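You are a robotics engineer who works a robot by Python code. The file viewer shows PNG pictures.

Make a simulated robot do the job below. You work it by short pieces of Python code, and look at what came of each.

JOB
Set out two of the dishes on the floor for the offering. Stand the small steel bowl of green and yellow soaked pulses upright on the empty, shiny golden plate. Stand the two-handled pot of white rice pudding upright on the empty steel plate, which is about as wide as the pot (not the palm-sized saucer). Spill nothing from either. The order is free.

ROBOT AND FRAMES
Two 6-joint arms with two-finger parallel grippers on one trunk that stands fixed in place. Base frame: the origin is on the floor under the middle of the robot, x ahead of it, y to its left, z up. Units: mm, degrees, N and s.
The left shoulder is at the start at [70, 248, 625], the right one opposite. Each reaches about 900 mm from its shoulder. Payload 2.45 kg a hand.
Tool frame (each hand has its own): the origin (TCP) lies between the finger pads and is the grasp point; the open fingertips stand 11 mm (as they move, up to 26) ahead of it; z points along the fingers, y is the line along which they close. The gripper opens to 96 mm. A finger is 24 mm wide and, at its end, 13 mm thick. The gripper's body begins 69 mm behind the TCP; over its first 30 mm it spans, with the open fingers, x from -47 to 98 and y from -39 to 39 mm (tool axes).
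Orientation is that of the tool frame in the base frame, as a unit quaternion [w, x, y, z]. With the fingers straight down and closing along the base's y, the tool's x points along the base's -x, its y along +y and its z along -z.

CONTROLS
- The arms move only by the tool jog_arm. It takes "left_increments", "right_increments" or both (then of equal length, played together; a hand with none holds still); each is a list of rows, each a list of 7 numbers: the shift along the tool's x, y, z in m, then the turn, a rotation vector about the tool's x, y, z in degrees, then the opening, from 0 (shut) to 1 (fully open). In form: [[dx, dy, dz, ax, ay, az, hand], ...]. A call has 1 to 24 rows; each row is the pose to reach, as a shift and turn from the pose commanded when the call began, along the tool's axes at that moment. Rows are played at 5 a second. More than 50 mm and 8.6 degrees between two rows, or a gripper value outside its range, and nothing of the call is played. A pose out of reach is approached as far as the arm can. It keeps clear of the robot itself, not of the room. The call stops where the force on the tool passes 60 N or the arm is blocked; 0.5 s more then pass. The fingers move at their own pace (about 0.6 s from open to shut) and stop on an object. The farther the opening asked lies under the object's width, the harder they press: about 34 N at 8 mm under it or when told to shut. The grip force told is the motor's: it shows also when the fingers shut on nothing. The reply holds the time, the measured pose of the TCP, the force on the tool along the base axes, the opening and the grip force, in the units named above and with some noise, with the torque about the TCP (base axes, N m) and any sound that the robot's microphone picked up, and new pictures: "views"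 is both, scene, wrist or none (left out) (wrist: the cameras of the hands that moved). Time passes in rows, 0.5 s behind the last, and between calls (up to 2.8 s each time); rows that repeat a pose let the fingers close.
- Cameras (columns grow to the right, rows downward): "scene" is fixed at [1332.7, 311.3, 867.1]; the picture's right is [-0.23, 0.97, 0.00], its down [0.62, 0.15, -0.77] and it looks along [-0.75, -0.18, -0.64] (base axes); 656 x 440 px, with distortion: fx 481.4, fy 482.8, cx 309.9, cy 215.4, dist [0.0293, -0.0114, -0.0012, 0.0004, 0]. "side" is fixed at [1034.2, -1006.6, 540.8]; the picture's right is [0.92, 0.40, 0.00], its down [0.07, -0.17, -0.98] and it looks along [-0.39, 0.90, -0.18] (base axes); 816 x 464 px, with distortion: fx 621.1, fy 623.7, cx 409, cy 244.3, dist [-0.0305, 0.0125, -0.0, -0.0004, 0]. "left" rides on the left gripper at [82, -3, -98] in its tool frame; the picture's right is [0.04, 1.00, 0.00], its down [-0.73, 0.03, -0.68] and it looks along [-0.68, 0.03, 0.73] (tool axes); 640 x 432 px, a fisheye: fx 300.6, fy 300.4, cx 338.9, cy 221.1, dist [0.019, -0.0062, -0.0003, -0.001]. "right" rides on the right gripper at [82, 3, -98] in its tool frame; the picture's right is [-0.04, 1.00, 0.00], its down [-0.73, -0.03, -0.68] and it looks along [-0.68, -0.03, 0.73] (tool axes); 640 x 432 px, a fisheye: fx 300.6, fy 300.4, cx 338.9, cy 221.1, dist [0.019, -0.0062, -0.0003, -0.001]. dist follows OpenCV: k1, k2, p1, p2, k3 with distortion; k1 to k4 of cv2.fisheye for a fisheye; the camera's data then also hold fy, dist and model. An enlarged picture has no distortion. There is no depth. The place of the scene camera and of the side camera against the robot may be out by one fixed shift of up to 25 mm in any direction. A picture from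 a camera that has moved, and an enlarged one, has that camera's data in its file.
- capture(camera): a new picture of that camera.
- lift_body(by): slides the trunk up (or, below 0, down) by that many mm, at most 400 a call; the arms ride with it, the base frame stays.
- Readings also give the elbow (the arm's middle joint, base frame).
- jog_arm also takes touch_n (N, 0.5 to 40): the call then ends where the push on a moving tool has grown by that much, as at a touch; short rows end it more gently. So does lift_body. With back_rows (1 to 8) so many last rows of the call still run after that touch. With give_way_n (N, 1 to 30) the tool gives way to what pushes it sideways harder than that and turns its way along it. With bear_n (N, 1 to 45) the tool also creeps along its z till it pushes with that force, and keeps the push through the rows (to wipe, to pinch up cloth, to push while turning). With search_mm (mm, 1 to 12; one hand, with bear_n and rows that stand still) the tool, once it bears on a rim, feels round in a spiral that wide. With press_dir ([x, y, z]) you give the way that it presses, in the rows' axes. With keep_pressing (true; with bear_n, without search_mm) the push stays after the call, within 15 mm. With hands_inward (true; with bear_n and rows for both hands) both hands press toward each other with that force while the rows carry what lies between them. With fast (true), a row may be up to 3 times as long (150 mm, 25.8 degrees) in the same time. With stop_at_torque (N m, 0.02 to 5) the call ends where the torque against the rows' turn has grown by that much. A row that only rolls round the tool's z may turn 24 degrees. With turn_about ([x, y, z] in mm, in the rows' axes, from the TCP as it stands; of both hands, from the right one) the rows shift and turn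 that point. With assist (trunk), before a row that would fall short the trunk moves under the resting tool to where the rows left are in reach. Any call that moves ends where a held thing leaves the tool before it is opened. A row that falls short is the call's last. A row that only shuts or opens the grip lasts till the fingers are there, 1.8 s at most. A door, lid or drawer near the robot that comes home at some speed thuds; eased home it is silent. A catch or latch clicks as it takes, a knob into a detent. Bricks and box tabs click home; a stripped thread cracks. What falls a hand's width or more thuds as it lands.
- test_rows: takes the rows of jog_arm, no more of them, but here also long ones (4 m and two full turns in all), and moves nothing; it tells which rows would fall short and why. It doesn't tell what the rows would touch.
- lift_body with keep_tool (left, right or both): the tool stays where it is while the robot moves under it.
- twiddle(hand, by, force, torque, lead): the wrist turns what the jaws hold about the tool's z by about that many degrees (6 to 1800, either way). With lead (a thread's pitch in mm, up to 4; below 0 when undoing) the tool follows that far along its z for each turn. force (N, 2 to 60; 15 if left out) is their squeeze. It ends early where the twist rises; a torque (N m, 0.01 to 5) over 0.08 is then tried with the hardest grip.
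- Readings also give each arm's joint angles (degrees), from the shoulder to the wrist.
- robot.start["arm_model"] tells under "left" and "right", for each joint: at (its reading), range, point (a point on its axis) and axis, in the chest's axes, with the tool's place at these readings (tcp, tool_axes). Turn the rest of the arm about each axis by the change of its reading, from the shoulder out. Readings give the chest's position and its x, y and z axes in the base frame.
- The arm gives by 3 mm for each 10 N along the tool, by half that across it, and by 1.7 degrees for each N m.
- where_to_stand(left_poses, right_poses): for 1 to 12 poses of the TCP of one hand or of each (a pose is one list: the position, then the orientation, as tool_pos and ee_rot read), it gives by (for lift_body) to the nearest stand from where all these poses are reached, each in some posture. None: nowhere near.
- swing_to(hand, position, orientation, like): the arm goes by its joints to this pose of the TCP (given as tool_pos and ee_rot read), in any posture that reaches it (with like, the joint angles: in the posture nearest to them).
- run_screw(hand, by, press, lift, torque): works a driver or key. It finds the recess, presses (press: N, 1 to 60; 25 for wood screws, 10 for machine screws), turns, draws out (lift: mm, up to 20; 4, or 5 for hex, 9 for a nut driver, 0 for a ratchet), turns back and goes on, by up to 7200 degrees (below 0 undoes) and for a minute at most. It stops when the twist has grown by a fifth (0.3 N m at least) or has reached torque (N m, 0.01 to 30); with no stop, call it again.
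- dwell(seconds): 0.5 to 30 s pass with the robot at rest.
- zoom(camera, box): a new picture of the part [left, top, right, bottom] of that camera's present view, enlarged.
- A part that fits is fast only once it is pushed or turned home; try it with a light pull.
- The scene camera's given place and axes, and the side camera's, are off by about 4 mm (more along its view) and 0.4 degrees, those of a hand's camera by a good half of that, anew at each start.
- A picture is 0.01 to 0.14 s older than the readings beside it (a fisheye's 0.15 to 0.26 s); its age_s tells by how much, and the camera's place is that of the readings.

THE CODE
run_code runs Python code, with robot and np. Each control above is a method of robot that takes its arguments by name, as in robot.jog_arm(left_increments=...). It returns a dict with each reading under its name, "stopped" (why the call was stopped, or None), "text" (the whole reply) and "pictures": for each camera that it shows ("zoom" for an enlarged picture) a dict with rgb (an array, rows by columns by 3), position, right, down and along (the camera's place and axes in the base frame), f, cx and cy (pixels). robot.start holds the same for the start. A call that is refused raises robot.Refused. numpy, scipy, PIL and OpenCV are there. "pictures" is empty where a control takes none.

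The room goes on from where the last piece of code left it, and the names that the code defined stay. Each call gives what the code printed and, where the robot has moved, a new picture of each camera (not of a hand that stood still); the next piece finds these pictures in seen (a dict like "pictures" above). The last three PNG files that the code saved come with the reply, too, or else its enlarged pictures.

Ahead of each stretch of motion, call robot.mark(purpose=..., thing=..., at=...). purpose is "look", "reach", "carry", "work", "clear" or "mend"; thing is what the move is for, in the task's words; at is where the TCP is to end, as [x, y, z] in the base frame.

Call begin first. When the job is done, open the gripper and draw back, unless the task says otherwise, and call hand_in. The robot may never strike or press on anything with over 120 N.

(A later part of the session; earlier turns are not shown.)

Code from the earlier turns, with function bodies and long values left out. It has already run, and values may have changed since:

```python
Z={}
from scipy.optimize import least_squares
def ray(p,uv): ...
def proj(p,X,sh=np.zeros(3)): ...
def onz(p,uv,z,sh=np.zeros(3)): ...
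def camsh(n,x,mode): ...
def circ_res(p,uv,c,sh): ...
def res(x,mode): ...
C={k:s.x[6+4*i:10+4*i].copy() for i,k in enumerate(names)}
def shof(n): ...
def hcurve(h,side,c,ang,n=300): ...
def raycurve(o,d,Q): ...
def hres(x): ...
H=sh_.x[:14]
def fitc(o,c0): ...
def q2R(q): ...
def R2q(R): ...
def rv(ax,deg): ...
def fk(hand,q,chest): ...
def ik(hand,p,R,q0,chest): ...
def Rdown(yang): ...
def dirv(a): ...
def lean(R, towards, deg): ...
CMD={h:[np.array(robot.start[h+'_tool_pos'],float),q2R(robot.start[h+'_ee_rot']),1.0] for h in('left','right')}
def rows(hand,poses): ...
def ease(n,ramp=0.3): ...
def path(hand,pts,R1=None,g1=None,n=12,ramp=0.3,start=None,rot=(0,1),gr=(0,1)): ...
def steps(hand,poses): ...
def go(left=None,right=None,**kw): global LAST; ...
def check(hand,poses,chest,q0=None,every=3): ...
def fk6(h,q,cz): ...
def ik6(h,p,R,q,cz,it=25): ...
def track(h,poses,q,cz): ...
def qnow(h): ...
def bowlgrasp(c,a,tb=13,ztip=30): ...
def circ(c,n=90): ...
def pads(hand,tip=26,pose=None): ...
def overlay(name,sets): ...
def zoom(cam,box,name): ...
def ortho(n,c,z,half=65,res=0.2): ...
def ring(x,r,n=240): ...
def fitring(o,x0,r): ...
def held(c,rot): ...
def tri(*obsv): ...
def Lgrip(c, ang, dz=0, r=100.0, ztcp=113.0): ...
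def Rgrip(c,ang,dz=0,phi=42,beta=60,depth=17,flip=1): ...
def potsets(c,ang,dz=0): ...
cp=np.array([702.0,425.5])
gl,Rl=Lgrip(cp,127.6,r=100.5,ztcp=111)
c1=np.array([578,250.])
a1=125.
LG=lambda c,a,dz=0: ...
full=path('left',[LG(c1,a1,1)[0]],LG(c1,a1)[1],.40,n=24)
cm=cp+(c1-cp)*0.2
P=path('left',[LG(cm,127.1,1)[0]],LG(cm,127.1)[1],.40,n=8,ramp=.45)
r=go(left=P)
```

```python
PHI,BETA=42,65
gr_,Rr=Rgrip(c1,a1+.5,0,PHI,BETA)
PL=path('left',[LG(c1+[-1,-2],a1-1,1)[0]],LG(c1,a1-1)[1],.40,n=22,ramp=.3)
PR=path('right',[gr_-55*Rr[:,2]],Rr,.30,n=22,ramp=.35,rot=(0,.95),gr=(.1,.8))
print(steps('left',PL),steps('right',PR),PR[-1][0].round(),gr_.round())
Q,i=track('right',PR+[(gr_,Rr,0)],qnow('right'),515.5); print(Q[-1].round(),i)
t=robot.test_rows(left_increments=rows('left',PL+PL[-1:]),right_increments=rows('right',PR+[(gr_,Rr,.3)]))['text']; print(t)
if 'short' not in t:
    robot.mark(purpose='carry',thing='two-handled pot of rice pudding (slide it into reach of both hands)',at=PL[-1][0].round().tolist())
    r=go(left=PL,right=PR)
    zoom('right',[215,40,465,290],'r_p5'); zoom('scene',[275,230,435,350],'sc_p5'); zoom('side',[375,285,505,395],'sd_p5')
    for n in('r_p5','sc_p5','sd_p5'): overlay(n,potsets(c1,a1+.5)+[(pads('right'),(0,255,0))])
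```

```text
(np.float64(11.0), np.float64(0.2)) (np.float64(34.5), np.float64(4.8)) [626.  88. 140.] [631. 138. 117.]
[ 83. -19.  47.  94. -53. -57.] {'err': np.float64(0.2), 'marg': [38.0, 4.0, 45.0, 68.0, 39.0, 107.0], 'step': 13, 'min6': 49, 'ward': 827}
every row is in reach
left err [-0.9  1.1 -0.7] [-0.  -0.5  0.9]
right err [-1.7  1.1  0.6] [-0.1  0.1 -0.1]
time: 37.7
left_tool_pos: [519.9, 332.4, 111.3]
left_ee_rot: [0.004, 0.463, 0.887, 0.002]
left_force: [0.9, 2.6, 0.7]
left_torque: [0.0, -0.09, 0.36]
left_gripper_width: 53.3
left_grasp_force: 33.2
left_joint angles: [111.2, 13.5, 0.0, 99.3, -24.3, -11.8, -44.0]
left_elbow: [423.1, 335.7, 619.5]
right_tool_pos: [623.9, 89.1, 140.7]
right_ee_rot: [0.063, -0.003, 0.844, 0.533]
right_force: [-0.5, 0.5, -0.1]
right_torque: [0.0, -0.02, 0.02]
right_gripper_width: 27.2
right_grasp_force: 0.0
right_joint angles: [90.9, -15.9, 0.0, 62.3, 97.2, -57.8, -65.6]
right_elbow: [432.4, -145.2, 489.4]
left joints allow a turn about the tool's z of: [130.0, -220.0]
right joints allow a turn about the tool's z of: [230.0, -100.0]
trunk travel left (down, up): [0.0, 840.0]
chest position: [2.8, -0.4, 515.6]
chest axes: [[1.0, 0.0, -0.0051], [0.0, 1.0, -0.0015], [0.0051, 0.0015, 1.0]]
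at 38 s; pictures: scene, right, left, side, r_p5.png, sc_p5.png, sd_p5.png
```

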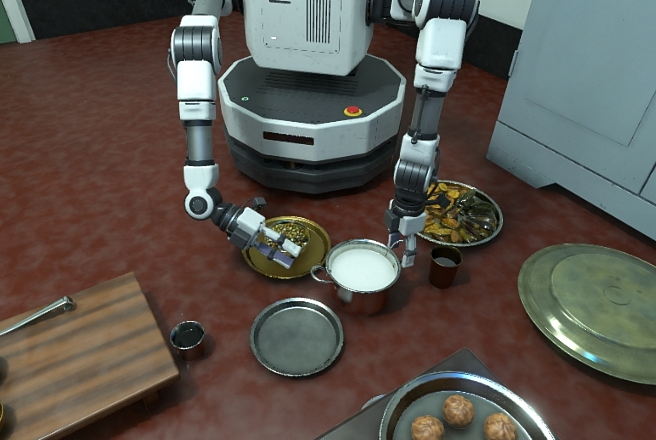

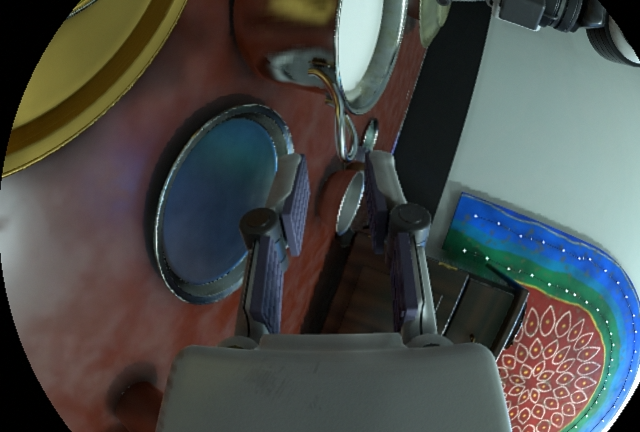

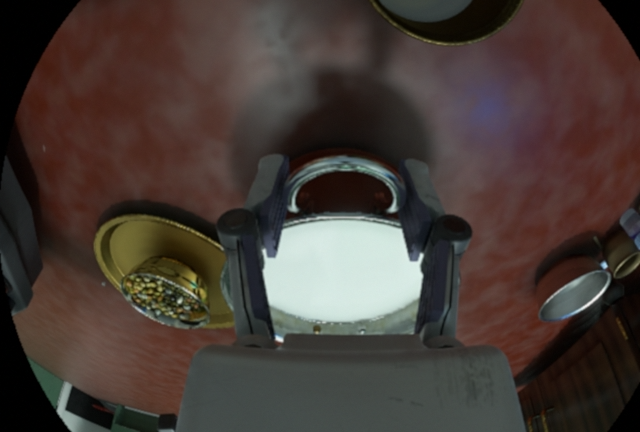

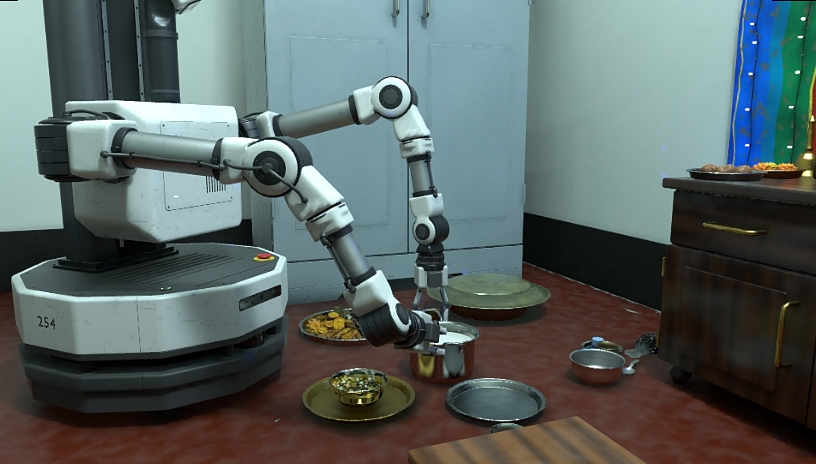

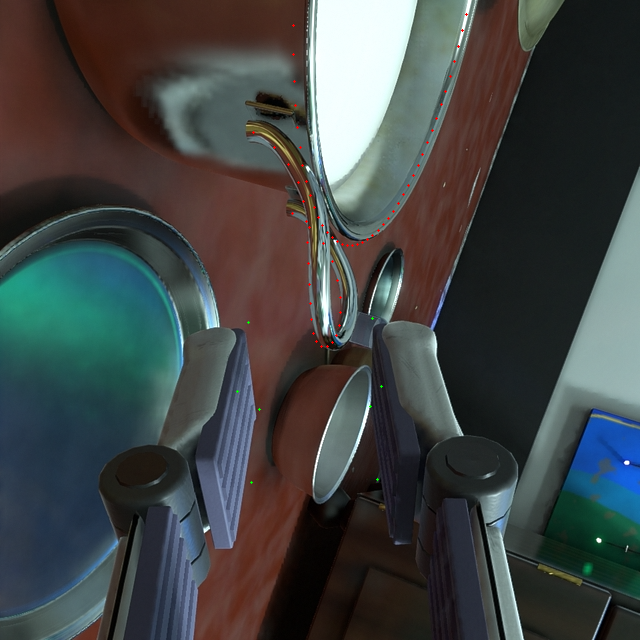

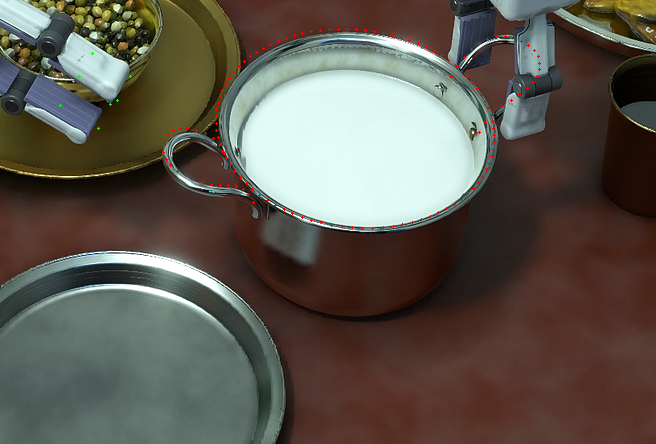

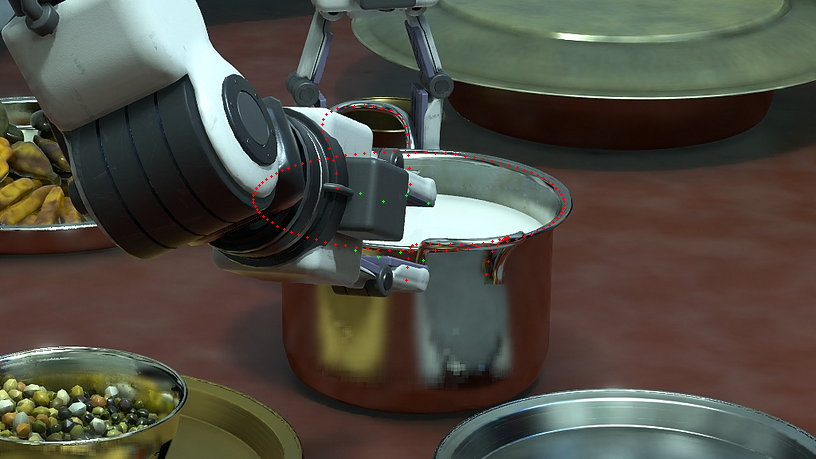

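```python
ho=[('r_p5',-1,[(252,131),(280,145),(303,178),(318,225),(320,270),(321,315),(335,342),(349,315),(345,280),(333,248)]),
('sc_p5',-1,[(222,152),(205,139),(188,135),(172,143),(168,160),(178,178),(200,189),(230,191),(248,198)])]
ro={'sc_p5':[(219,125),(232,85),(275,48),(340,32),(410,41),(470,80),(498,140),(485,185),(440,220),(370,232),(300,218),(245,182)],'r_p5':[(306,10),(305,80),(312,160),(352,241),(385,225),(420,178),(455,90),(476,10)]}
def f(x):
    o=[]
    for n,sd,uv in ho: o+=raycurve(Z[n]['position']+shof(n),ray(Z[n],uv),hcurve(H,sd,x[:2],np.radians(x[3]))+[0,0,x[2]])
    for n,uv in ro.items(): o+=raycurve(Z[n]['position']+shof(n),ray(Z[n],uv),ring(np.array([x[0],x[1],97.5+x[2],0,0]),84.1))
    return np.array(o)
q=least_squares(f,[579,251,1,125.5]); xp=q.x; print(xp.round(1),np.sqrt(np.mean(q.fun**2)))
gr_,Rr=Rgrip(xp[:2],xp[3],xp[2],PHI,BETA); print(gr_)
Hh=(hcurve(H,-1,xp[:2],np.radians(xp[3]),41)+[0,0,xp[2]]-gr_)@Rr; print(Hh[np.abs(Hh[:,0])<17].round(1))
Rim=(ring(np.array([xp[0],xp[1],97.5+xp[2],0,0]),84.1,120)-gr_)@Rr; print(Rim[(np.abs(Rim[:,0])<14)&(Rim[:,2])<100].round(1)[:0],Rim[(np.abs(Rim[:,0])<14)&(Rim[:,2]<100)].round(1))
zoom('right',[110,90,330,315],'r_pl'); overlay('r_pl',[(circ(C['steel']),(255,0,0))])
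```

```text
[581.  253.8   0.6 126.5] 1.3986570261453253
[636.21834318 142.2827264  117.47117173]
[[ -0.6  -6.9  72.9]
 [ -2.2  -3.   69.6]
 [ -4.3   0.3  66.4]
 [ -6.7   3.   63.3]
 [ -9.3   5.1  60.3]
 [-11.9   6.7  57.3]
 [-14.6   7.9  54.5]
 [-14.5   0.7  12. ]
 [-11.4   0.4  10.5]
 [ -8.2   0.1   9.4]
 [ -5.    0.    8.7]
 [ -1.6   0.    8.5]
 [  1.6   0.    8.6]
 [  4.8   0.    9.3]
 [  7.8   0.   10.3]
 [ 10.7   0.1  11.8]
 [ 13.4   0.   13.8]
 [ 15.9  -0.   16.2]]
Traceback (most recent call last):
  File "code30", line 13, in <module>
    Rim=(ring(np.array([xp[0],xp[1],97.5+xp[2],0,0]),84.1,120)-gr_)@Rr; print(Rim[(np.abs(Rim[:,0])<14)&(Rim[:,2])<100].round(1)[:0],Rim[(np.abs(Rim[:,0])<14)&(Rim[:,2]<100)].round(1))
                                                                                  ~~~~~~~~~~~~~~~~~~~~~^^~~~~~~~~~
TypeError: ufunc 'bitwise_and' not supported for the input types, and the inputs could not be safely coerced to any supported types according to the casting rule ''safe''
at 38 s; pictures: none, as the robot has not moved
```

```python
zoom('right',[110,90,330,315],'r_pl'); overlay('r_pl',[(circ(C['steel']),(255,0,0))])
gr_=gr_+[0.5,-1,0.3]
robot.mark(purpose='reach',thing='right handle of the two-handled pot of rice pudding',at=gr_.round().tolist())
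r=go(right=path('right',[gr_],Rr,.28,n=7,ramp=.45))
zoom('right',[265,95,415,265],'r_p6'); zoom('scene',[275,240,355,300],'sc_p6')
for n in('r_p6','sc_p6'): overlay(n,potsets(xp[:2],xp[3],xp[2])+[(pads('right'),(0,255,0))])
```

```text
right err [-1.5 -0.6  1.8] [-0.1 -0.  -0.1]
time: 39.3
left_tool_pos: [520.0, 332.5, 111.3]
left_ee_rot: [0.003, 0.464, 0.886, 0.0]
left_force: [1.1, 1.4, 0.3]
left_torque: [-0.09, 0.11, 0.25]
left_gripper_width: 53.3
left_grasp_force: 33.6
left_joint angles: [111.2, 13.6, 0.0, 99.3, -24.1, -11.8, -44.3]
left_elbow: [423.1, 335.7, 619.5]
right_tool_pos: [635.2, 140.7, 119.6]
right_ee_rot: [0.059, -0.011, 0.844, 0.533]
right_force: [0.2, 0.2, 0.7]
right_torque: [0.03, -0.03, 0.01]
right_gripper_width: 27.2
right_grasp_force: 0.1
right_joint angles: [82.6, -19.2, 0.0, 45.6, 91.7, -53.6, -55.5]
right_elbow: [417.9, -124.7, 436.8]
right joints allow a turn about the tool's z of: [220.0, -110.0]
trunk travel left (down, up): [0.0, 840.0]
chest position: [2.8, -0.3, 515.7]
chest axes: [[1.0, -0.0001, -0.0051], [0.0, 1.0, -0.0017], [0.0051, 0.0017, 1.0]]
at 39 s; pictures: scene, right, side, r_pl.png, r_p6.png, sc_p6.png
```

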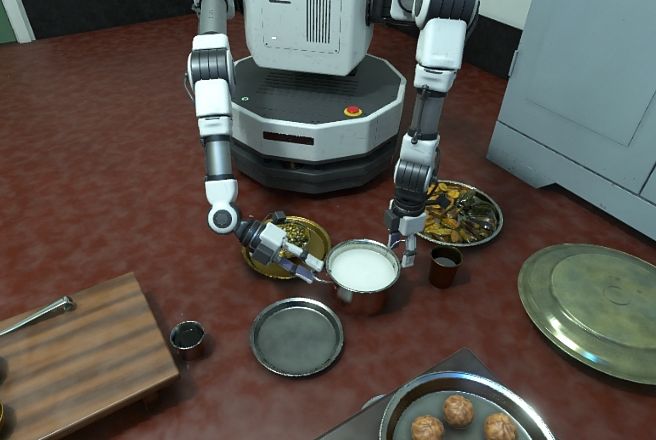

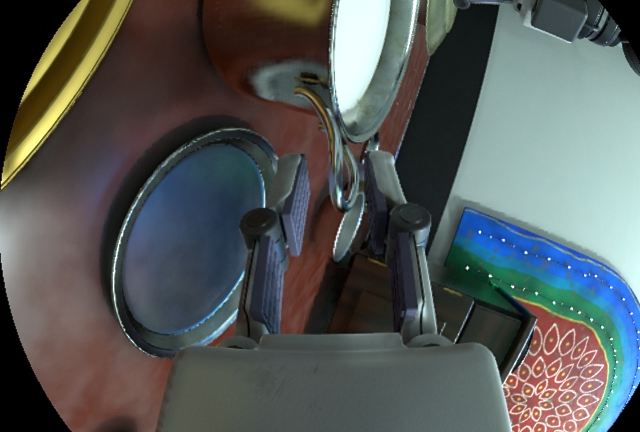

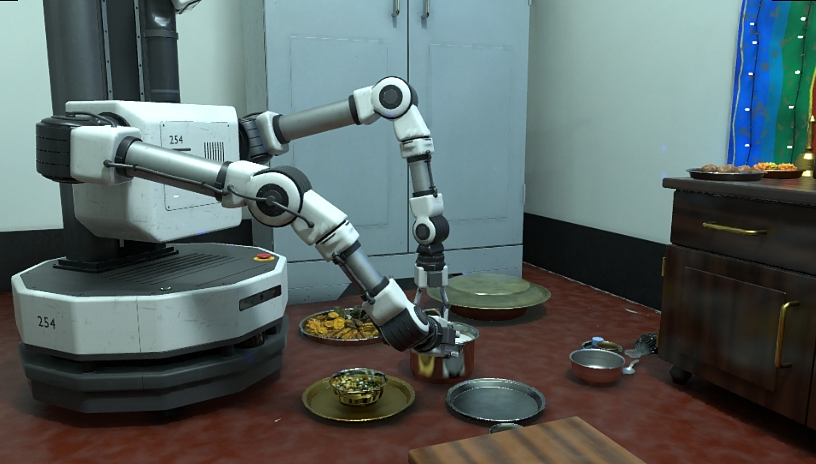

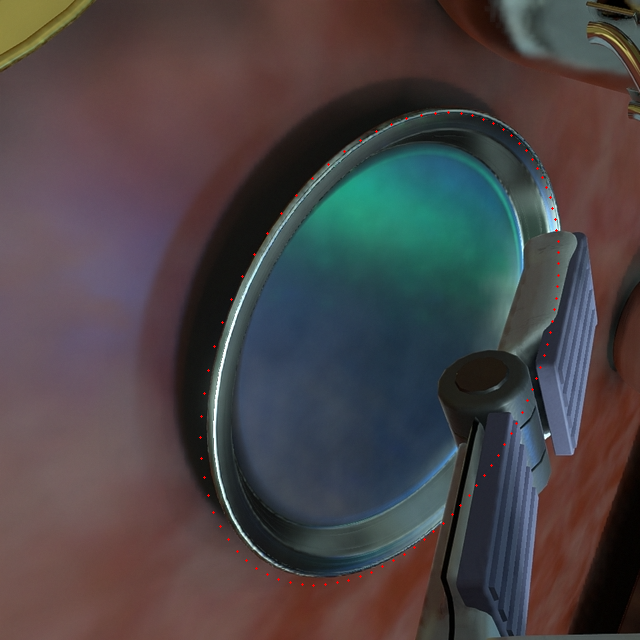

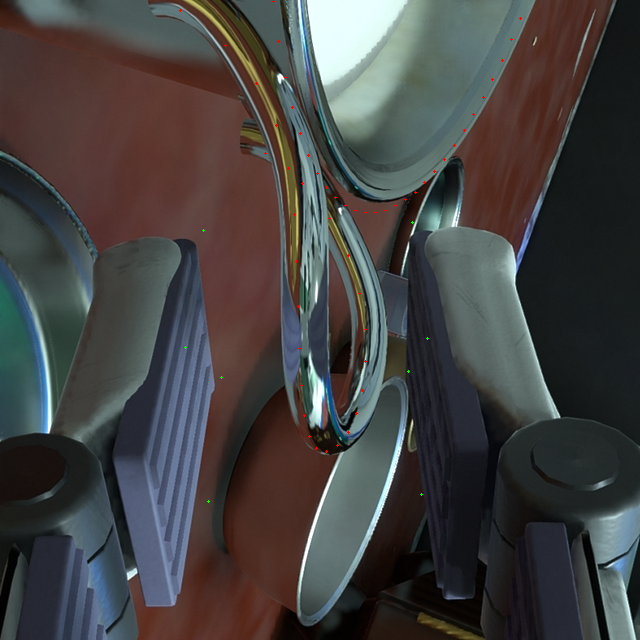

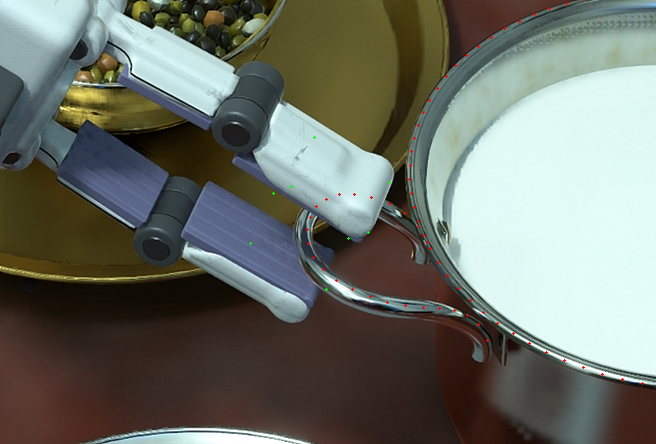

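```python
g2_=gr_+2*Rr[:,2]-0.3*Rr[:,1]
r=go(right=[(gr_+1.2*Rr[:,2],Rr,.18),(g2_,Rr,.08),(g2_,Rr,0),(g2_,Rr,0)])
zoom('right',[265,95,415,265],'r_p7'); zoom('scene',[275,240,355,300],'sc_p7')
print(fitc({'r_pl':[(209,440),(220,340),(255,252),(310,180),(380,124),(440,109),(500,122),(540,162),(558,215),(440,530),(390,562),(320,578),(260,560),(220,505)]},C['steel']))
for z in (14,16): 
    X=onz(Z['r_pl'],[(209,440),(220,340),(255,252),(310,180),(380,124),(440,109),(500,122),(540,162),(558,215),(440,530),(390,562),(320,578),(260,560),(220,505)],z)
    print(z,least_squares(lambda c:np.linalg.norm(X[:,:2]-c[:2],axis=1)-c[2],[739,140,100]).x.round(1))
```

```text
right err [-0.  -1.2  2.2] [ 0.1 -1.   0.3]
time: 40.7
left_tool_pos: [520.2, 332.4, 111.7]
left_ee_rot: [0.002, 0.465, 0.885, 0.001]
left_force: [3.2, 2.6, 0.7]
left_mean force: [2.68, 1.94, 0.03]
left_torque: [0.01, -0.05, 0.31]
left_gripper_width: 53.3
left_grasp_force: 33.0
left_joint angles: [111.2, 13.5, 0.0, 99.1, -23.6, -12.0, -44.9]
left_elbow: [421.7, 337.2, 618.6]
right_tool_pos: [636.9, 141.8, 118.9]
right_ee_rot: [0.064, -0.018, 0.842, 0.535]
right_force: [-0.5, -1.2, 3.3]
right_mean force: [-0.62, -0.57, 3.89]
right_torque: [0.06, -0.5, 0.33]
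right_gripper_width: 7.0
right_grasp_force: 34.0
right_joint angles: [81.9, -19.2, 0.0, 44.5, 91.4, -53.6, -56.0]
right_elbow: [414.6, -124.1, 434.3]
right joints allow a turn about the tool's z of: [220.0, -110.0]
trunk travel left (down, up): [0.0, 840.0]
chest position: [2.5, -0.4, 515.7]
chest axes: [[1.0, 0.0, -0.0044], [0.0, 1.0, -0.0014], [0.0044, 0.0014, 1.0]]
(array([532.3,   6.7, 177.7,   0. ]), np.float64(0.0))
14 [740.1 142.8 102.7]
16 [737.5 141.1 101.5]
at 41 s; pictures: scene, right, side, r_p7.png, sc_p7.png
```

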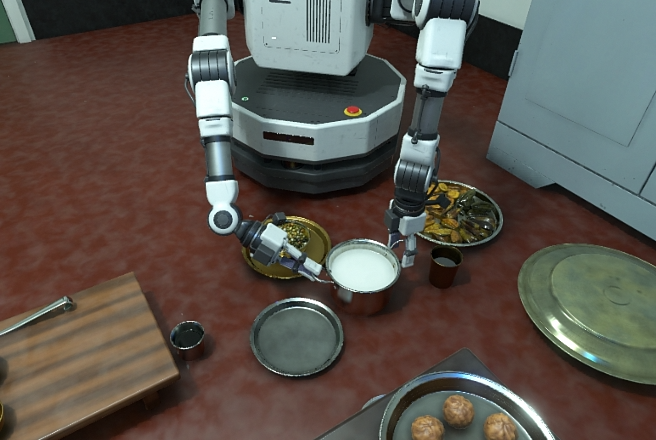

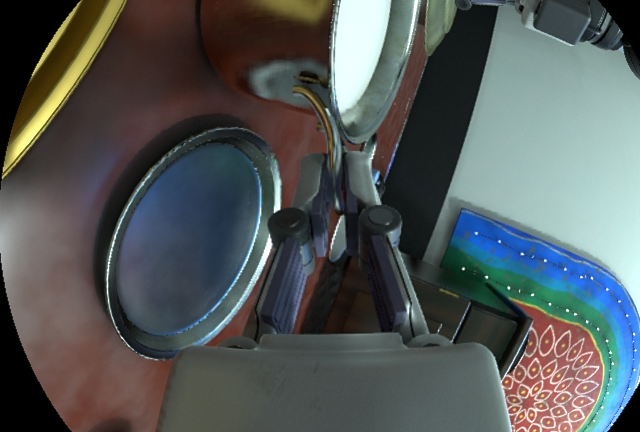

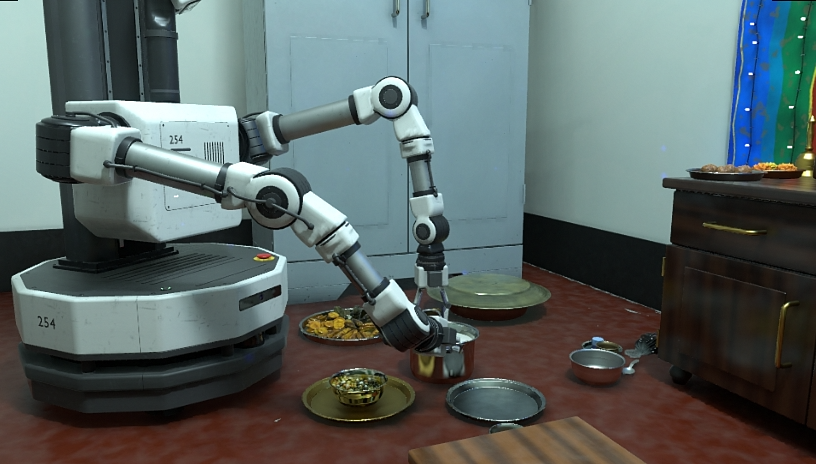

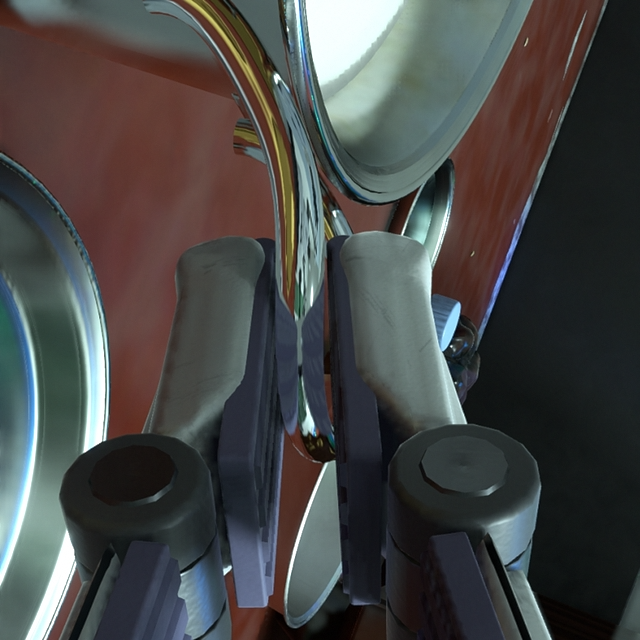

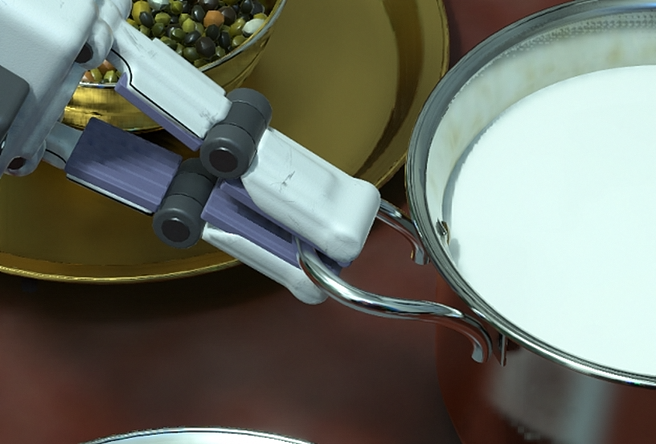

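```python
cs=np.array([737.5,141.]); cpot=np.array([581.,252.8,0]); apot=126.8
GL=[CMD['left'][0].copy(),CMD['left'][1].copy()]
GR=[CMD['right'][0]+[0,0,1.0],CMD['right'][1]@rv([0,0,1],-3.5)]
GL[1]=rv([0,0,1],1.5)@GL[1]
def both(c,dz,rot):
    M=rv([0,0,1],rot); o=np.array([c[0],c[1],dz])
    return (o+M@(GL[0]-cpot),M@GL[1],.40),(o+M@(GR[0]-cpot),M@GR[1],0)
ROT=105-apot
LL=path('left',[both(cpot,36,0)[0][0]],GL[1],.40,n=9,ramp=.5,rot=(0,.15))
RR=path('right',[both(cpot,36,0)[1][0]],GR[1],0,n=9,ramp=.5,rot=(0,.1))
B=[both(cpot[:2]*(1-u)+cs*u,36,ROT*u) for u in np.linspace(.1,1,10)]+[both(cs,15,ROT),both(cs,0,ROT)]
for h,P in(('left',LL+[b[0] for b in B]),('right',RR+[b[1] for b in B])):
    Q,i=track(h,P,qnow(h),515.6); print(h,Q[-1].round(),i)
t=robot.test_rows(left_increments=rows('left',LL+[b[0] for b in B]),right_increments=rows('right',RR+[b[1] for b in B]))['text']; print(t)
if 'short' not in t:
    robot.mark(purpose='carry',thing='two-handled pot of rice pudding',at=both(cs,4,ROT)[0][0].round().tolist())
    r=go(left=LL,right=RR)
    zoom('left',[215,80,465,330],'l_p8'); zoom('scene',[275,220,435,340],'sc_p8'); zoom('side',[375,280,505,390],'sd_p8')
    for n in('l_p8','sc_p8','sd_p8'): overlay(n,potsets(cpot[:2],apot,35))
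```

```text
left [ 90.  -1.  38.  -0. -52. -75.] {'err': np.float64(0.1), 'marg': [54.0, 22.0, 36.0, 140.0, 63.0, 97.0], 'step': 10, 'min6': 12, 'ward': 514}
right [ 77.  -9.  33.  95. -46. -50.] {'err': np.float64(0.1), 'marg': [82.0, 3.0, 31.0, 65.0, 61.0, 113.0], 'step': 6, 'min6': 46, 'ward': 825}
every row is in reach
left err [-1.7  0.9  0.1] [-0.3 -0.1 -0.3]
right err [-1.6  1.3  1.2] [0.1 0.1 0.2]
time: 43.1
left_tool_pos: [519.1, 332.2, 148.1]
left_ee_rot: [0.002, 0.46, 0.888, -0.002]
left_force: [-0.3, -1.2, -9.5]
left_torque: [-0.08, 0.14, -0.24]
left_gripper_width: 53.3
left_grasp_force: 33.2
left_joint angles: [116.9, 14.4, 0.0, 102.7, -25.7, -14.6, -42.8]
left_elbow: [408.1, 341.2, 652.8]
right_tool_pos: [635.3, 144.3, 154.9]
right_ee_rot: [0.073, -0.038, 0.842, 0.533]
right_force: [-0.6, 1.7, -7.2]
right_torque: [0.06, 0.04, -0.02]
right_gripper_width: 6.1
right_grasp_force: 33.7
right_joint angles: [89.1, -20.4, 0.0, 52.9, 94.7, -54.9, -60.3]
right_elbow: [420.7, -113.5, 482.0]
left joints allow a turn about the tool's z of: [130.0, -210.0]
right joints allow a turn about the tool's z of: [230.0, -110.0]
trunk travel left (down, up): [0.0, 840.0]
chest position: [3.2, 0.7, 514.6]
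chest axes: [[1.0, 0.0, -0.0062], [0.0, 1.0, -0.0021], [0.0062, 0.0021, 1.0]]
at 43 s; pictures: scene, right, left, side, l_p8.png, sc_p8.png, sd_p8.png
```

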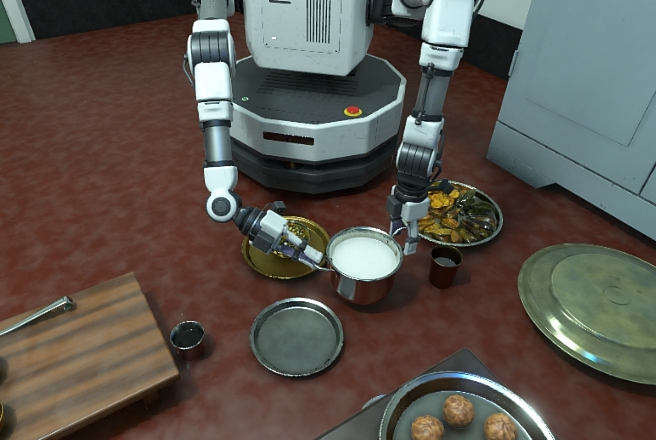

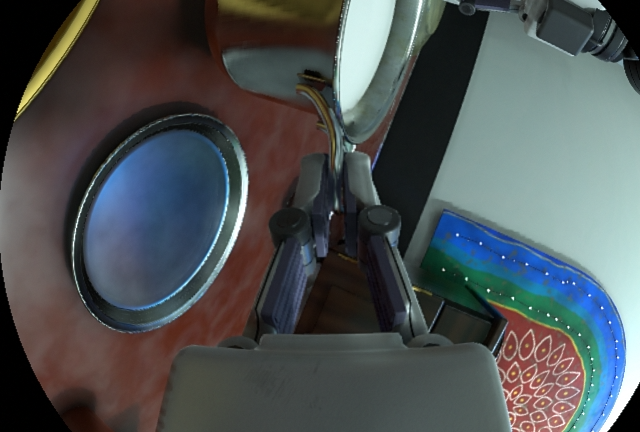

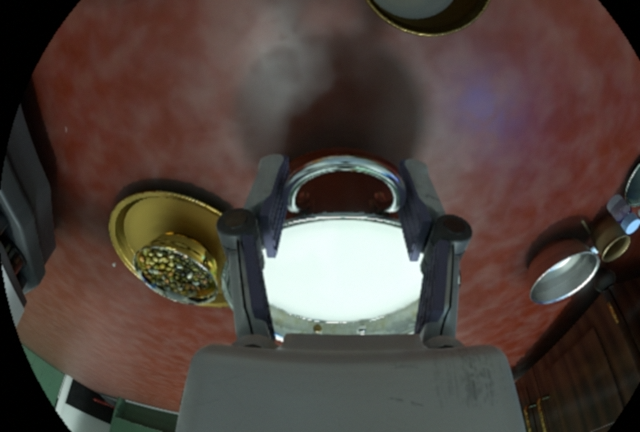

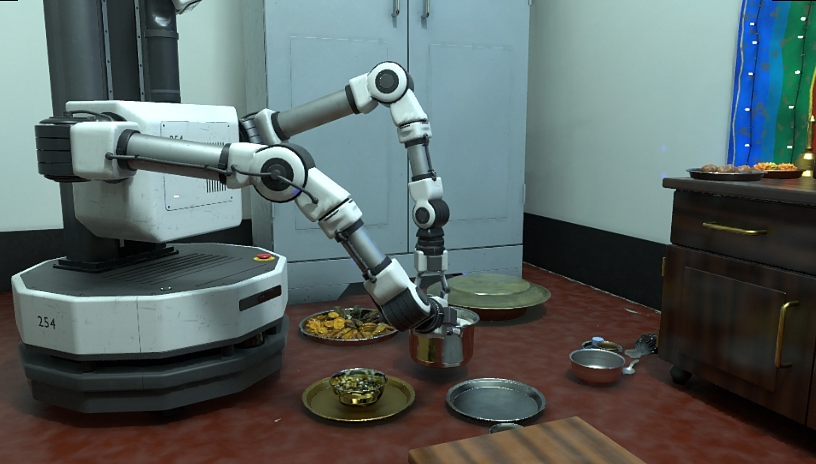

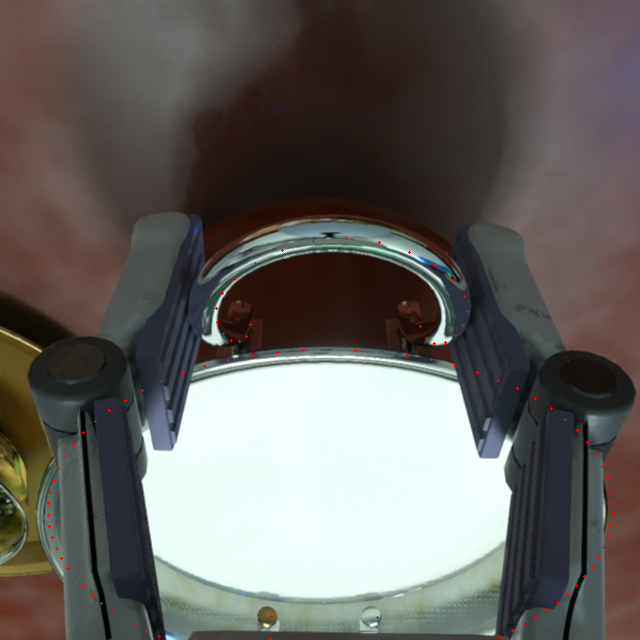

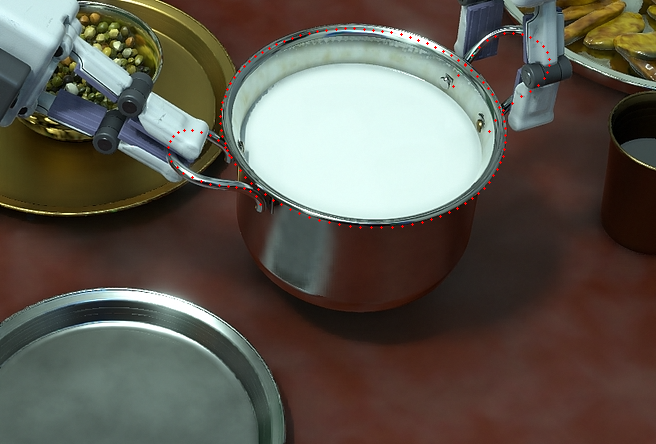

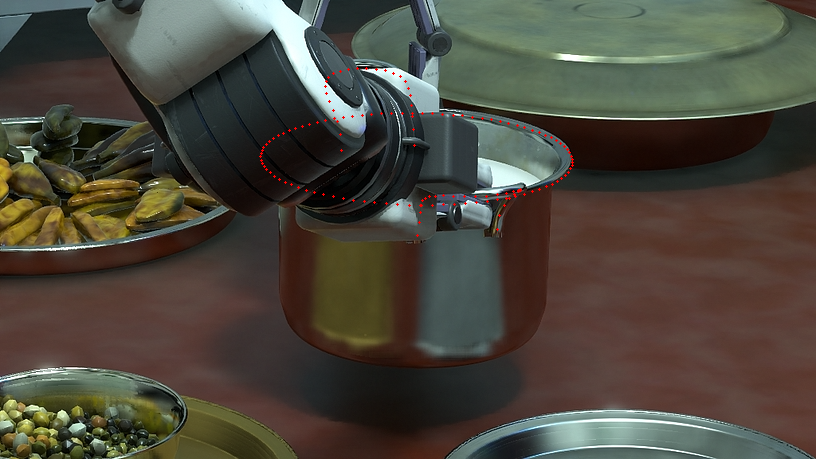

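```python
B=[]
for u in ease(18,.4):
    w=np.clip((u-.7)/.3,0,1)
    B.append(both(cpot[:2]*(1-u)+cs*u,36-14*w**2,ROT*u))
r=go(left=[b[0] for b in B],right=[b[1] for b in B])
zoom('left',[205,80,475,340],'l_p9'); zoom('scene',[225,265,375,390],'sc_p9'); zoom('side',[430,320,565,430],'sd_p9')
for n in('l_p9','sc_p9','sd_p9'): overlay(n,potsets(cs,105,22)+[(circ([737.5,141,15.5,101.5]),(0,255,0))])
```

```text
left err [-2.  -0.5 -0.2] [ 0.  -0.2 -0.2]
right err [-0.  -1.3  0.9] [ 0.1 -0.1  0.1]
time: 46.9
left_tool_pos: [708.8, 235.8, 133.8]
left_ee_rot: [0.001, 0.619, 0.785, 0.001]
left_force: [-2.1, 1.5, -9.0]
left_torque: [-0.04, 0.23, -0.24]
left_gripper_width: 53.3
left_grasp_force: 33.1
left_joint angles: [95.6, -1.2, 0.0, 45.2, 0.1, -49.8, -75.4]
left_elbow: [448.8, 238.6, 522.9]
right_tool_pos: [748.6, 16.9, 140.6]
right_ee_rot: [0.174, 0.122, 0.834, 0.509]
right_force: [1.4, -1.0, -6.6]
right_torque: [0.1, -0.07, -0.09]
right_gripper_width: 6.1
right_grasp_force: 33.9
right_joint angles: [84.2, -9.1, 0.0, 43.0, 99.6, -47.3, -55.5]
right_elbow: [435.5, -186.5, 447.8]
left joints allow a turn about the tool's z of: [90.0, -240.0]
right joints allow a turn about the tool's z of: [220.0, -110.0]
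trunk travel left (down, up): [0.0, 840.0]
chest position: [4.6, -0.4, 515.0]
chest axes: [[1.0, 0.0, -0.0074], [0.0, 1.0, -0.0008], [0.0074, 0.0008, 1.0]]
at 47 s; pictures: scene, right, left, side, l_p9.png, sc_p9.png, sd_p9.png
```

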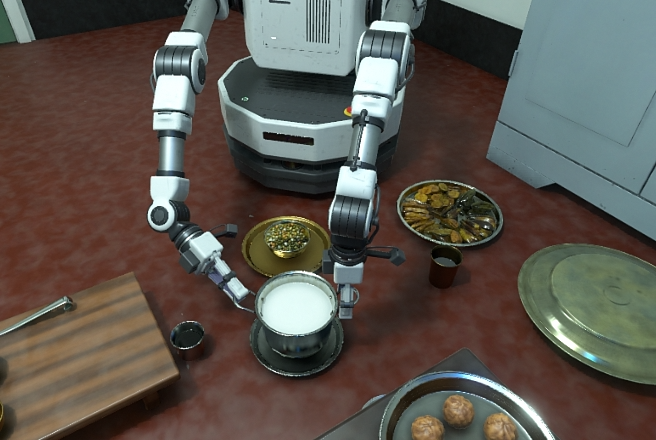

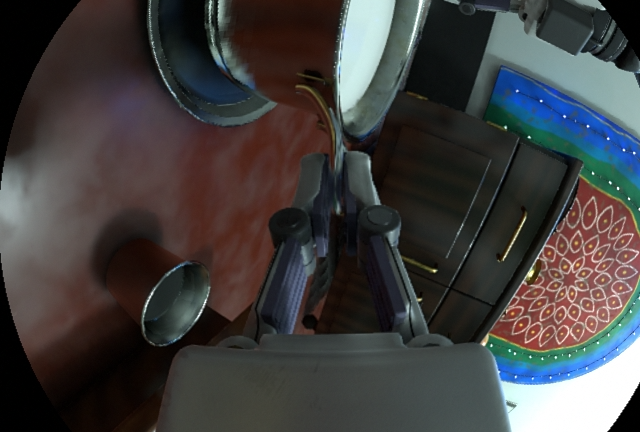

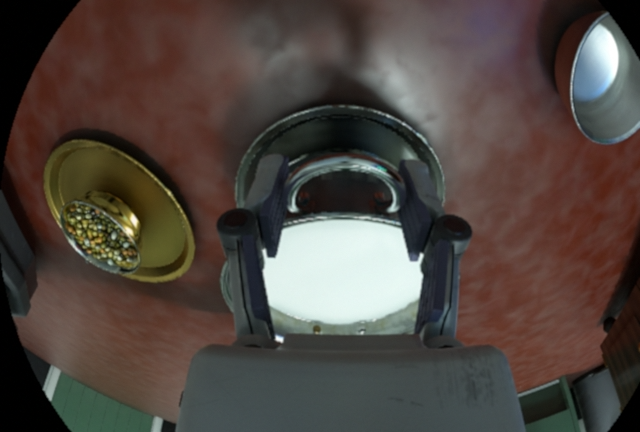

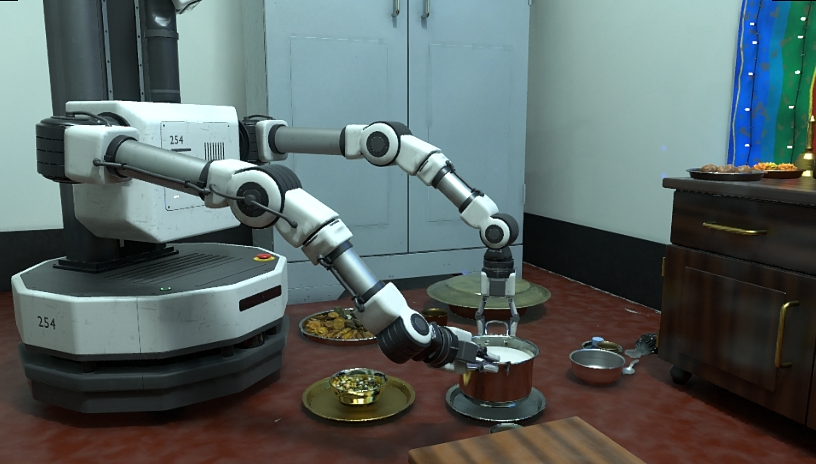

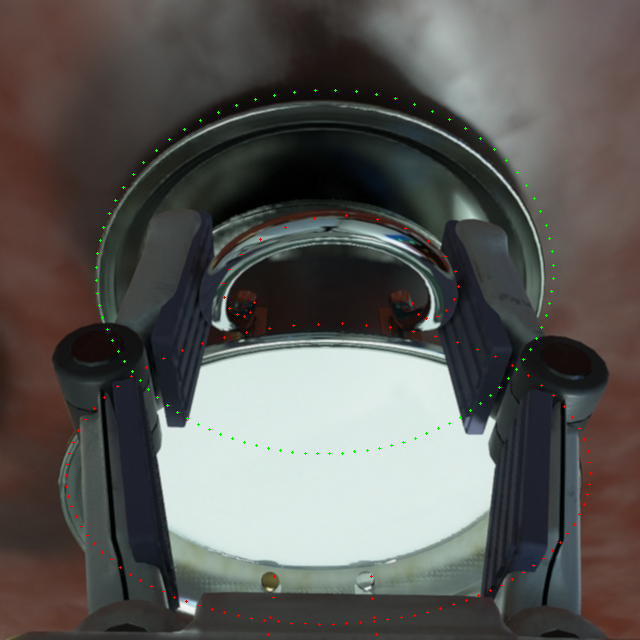

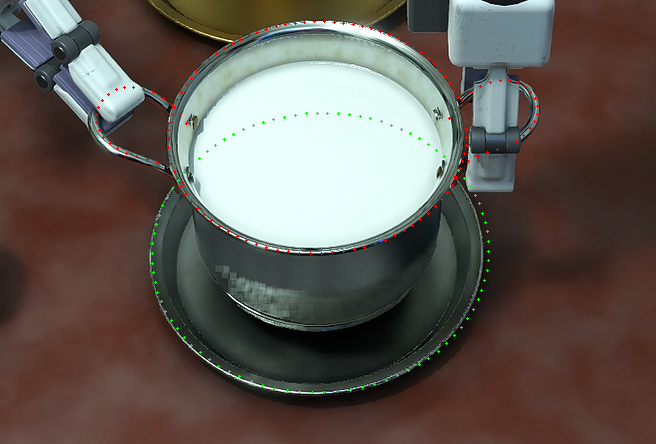

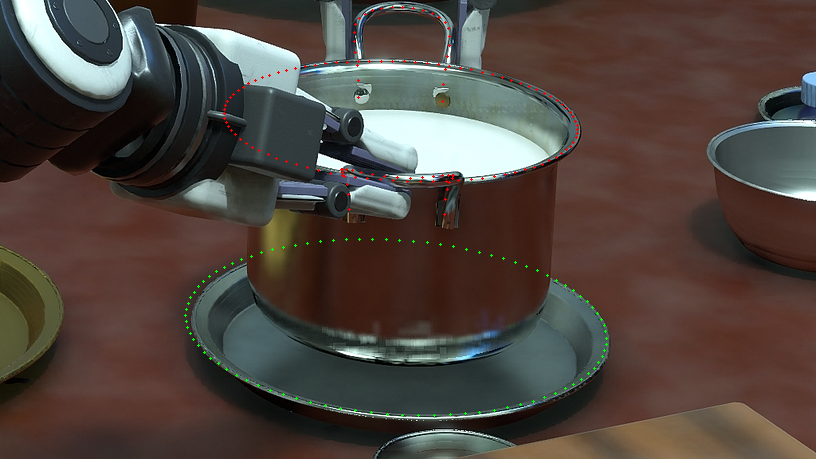

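```python
B=[both(cs,dz,ROT) for dz in (20.5,17.5,14,11,8.5,6.8,5.5,4.5,3.6,2.8,2.1,1.5)]
r=go(left=[b[0] for b in B],right=[b[1] for b in B],touch_n=9)
zoom('side',[430,320,565,430],'sd_p10')
```

```text
left err [-2.  -0.1  2.5] [ 0.  -0.2 -0.1]
right err [0.9 0.3 3.3] [ 0.  -0.1  0.4]
time: 49.4
left_tool_pos: [708.8, 236.2, 116.0]
left_ee_rot: [0.001, 0.618, 0.786, 0.001]
left_force: [-2.1, 3.1, -4.2]
left_torque: [-0.05, 0.03, -0.16]
left_gripper_width: 53.3
left_grasp_force: 33.1
left_joint angles: [92.7, -1.1, 0.0, 42.4, 0.0, -49.6, -75.3]
left_elbow: [448.7, 241.0, 501.3]
right_tool_pos: [749.5, 18.5, 122.5]
right_ee_rot: [0.173, 0.12, 0.834, 0.509]
right_force: [0.2, -1.4, -0.7]
right_torque: [0.06, -0.08, 0.06]
right_gripper_width: 6.1
right_grasp_force: 33.7
right_joint angles: [79.6, -8.9, 0.0, 36.4, 96.8, -46.8, -52.6]
right_elbow: [427.4, -189.3, 419.5]
left joints allow a turn about the tool's z of: [90.0, -240.0]
right joints allow a turn about the tool's z of: [220.0, -120.0]
trunk travel left (down, up): [0.0, 840.0]
chest position: [4.2, 0.9, 516.0]
chest axes: [[1.0, 0.0001, -0.0059], [-0.0001, 1.0, -0.0006], [0.0059, 0.0006, 1.0]]
at 49 s; pictures: scene, right, left, side, sd_p10.png
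```

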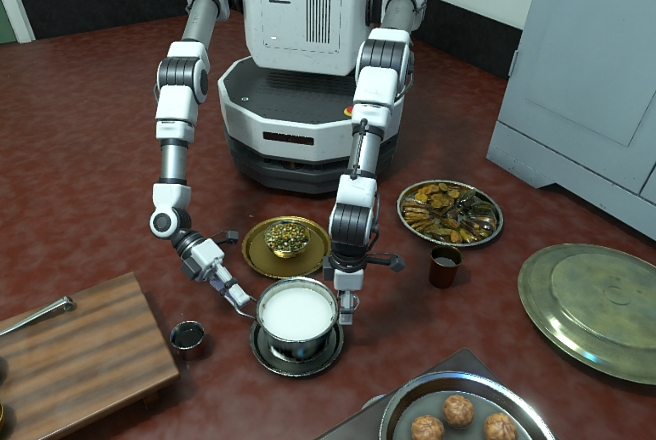

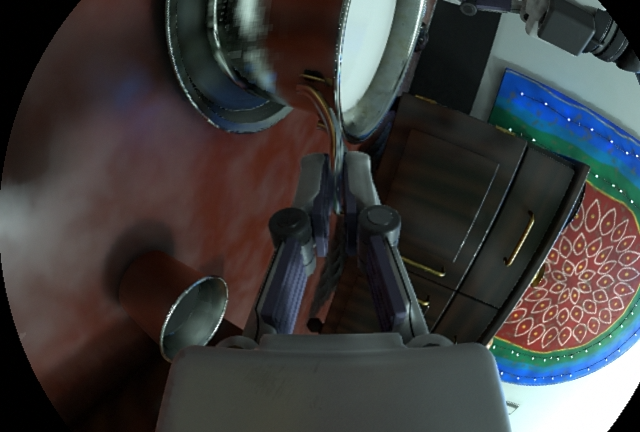

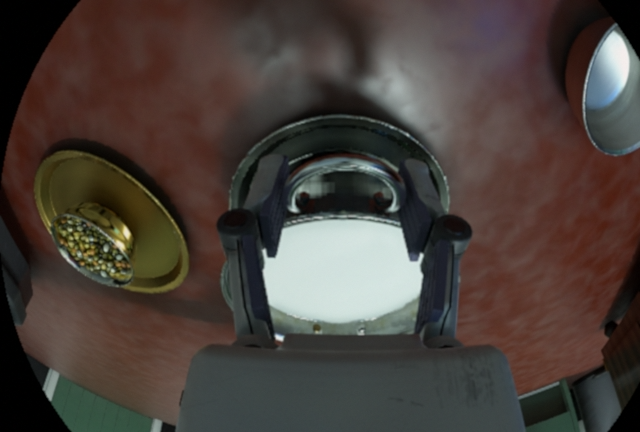

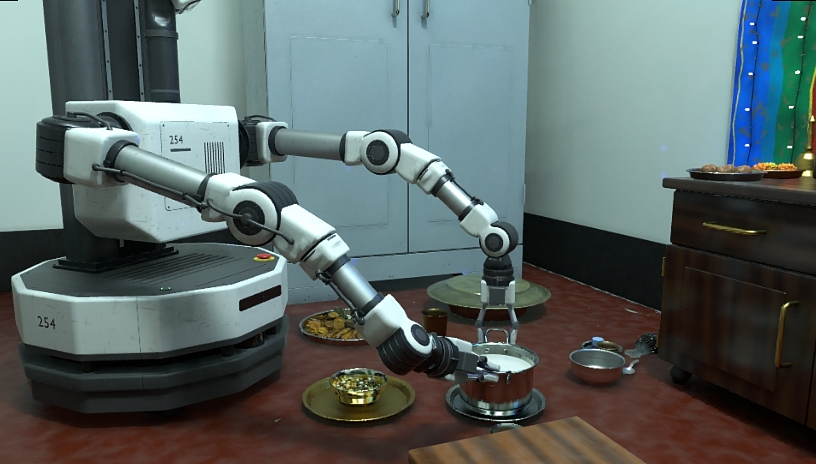

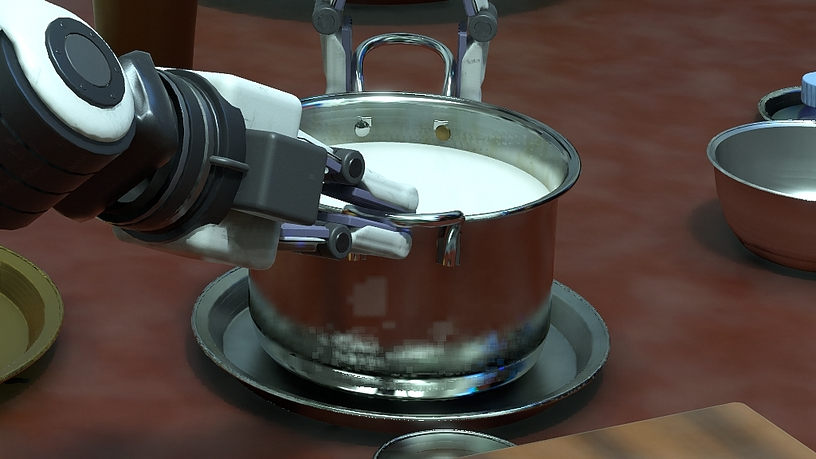

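```python
pl,Rl_,_=CMD['left']; pr_,Rr_,_=CMD['right']
pl1=pl+[0,0,-.8]
LL=[(pl1,Rl_,.52),(pl1,Rl_,.64),(pl1,Rl_,.78),(pl1,Rl_,.80)]
RR=[(pr_,Rr_,.05),(pr_,Rr_,.16),(pr_,Rr_,.30),(pr_,Rr_,.32)]
LL+=path('left',[pl1+[-2,4,50],pl1+[-70,70,165]],Rl_,1.0,n=12,start=LL[-1],ramp=.4,gr=(.2,.8))
RR+=path('right',[pr_-45*Rr_[:,2],pr_-130*Rr_[:,2]+[0,0,90]],Rr_,1.0,n=12,start=RR[-1],ramp=.4,gr=(.3,.9))
print(steps('left',LL),steps('right',RR))
for h,P in(('left',LL),('right',RR)): print(track(h,P,qnow(h),515.6)[1])
t=robot.test_rows(left_increments=rows('left',LL),right_increments=rows('right',RR))['text']; print(t)
if 'short' not in t:
    robot.mark(purpose='clear',thing='two-handled pot of rice pudding',at=LL[-1][0].round().tolist())
    r=go(left=LL,right=RR)
    zoom('scene',[215,200,385,390],'sc_end'); zoom('side',[290,330,560,440],'sd_end'); zoom('scene',[340,170,600,370],'sc_floor')
    overlay('sc_floor',[(circ(C[k]),(255,0,0)) for k in('cup','lid','platter')])
```

```text
(np.float64(28.9), np.float64(0.0)) (np.float64(27.6), np.float64(0.0))
{'err': np.float64(0.2), 'marg': [48.0, 22.0, 36.0, 159.0, 63.0, 94.0], 'step': 6, 'min6': 44, 'ward': 537}
{'err': np.float64(0.1), 'marg': [61.0, 14.0, 31.0, 60.0, 60.0, 102.0], 'step': 8, 'min6': 46, 'ward': 877}
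every row is in reach
left err [-2.4 -1.8 -1.7] [ 0.  -0.2  0.2]
right err [-1.1 -0.2  1. ] [ 0.3 -0.1  0.3]
time: 54.6
left_tool_pos: [638.4, 304.5, 276.0]
left_ee_rot: [0.001, 0.616, 0.787, 0.001]
left_force: [0.8, -0.2, 0.3]
left_torque: [-0.01, 0.02, 0.03]
left_gripper_width: 95.3
left_grasp_force: 0.0
left_joint angles: [123.0, 7.1, 0.0, 79.6, -5.6, -43.0, -78.0]
left_elbow: [401.6, 294.2, 690.2]
right_tool_pos: [693.5, -86.7, 265.1]
right_ee_rot: [0.173, 0.121, 0.833, 0.511]
right_force: [0.4, 0.5, 1.0]
right_torque: [-0.03, 0.03, 0.02]
right_gripper_width: 95.9
right_grasp_force: 0.1
right_joint angles: [110.1, 0.6, 0.0, 82.0, 101.2, -55.9, -70.2]
right_elbow: [432.6, -253.6, 614.8]
left joints allow a turn about the tool's z of: [90.0, -250.0]
right joints allow a turn about the tool's z of: [240.0, -100.0]
trunk travel left (down, up): [1.0, 841.0]
chest position: [3.7, 0.8, 515.9]
chest axes: [[1.0, 0.0, -0.0048], [0.0, 1.0, -0.0004], [0.0048, 0.0004, 1.0]]
at 55 s; pictures: scene, right, left, side, sc_end.png, sd_end.png, sc_floor.png
```

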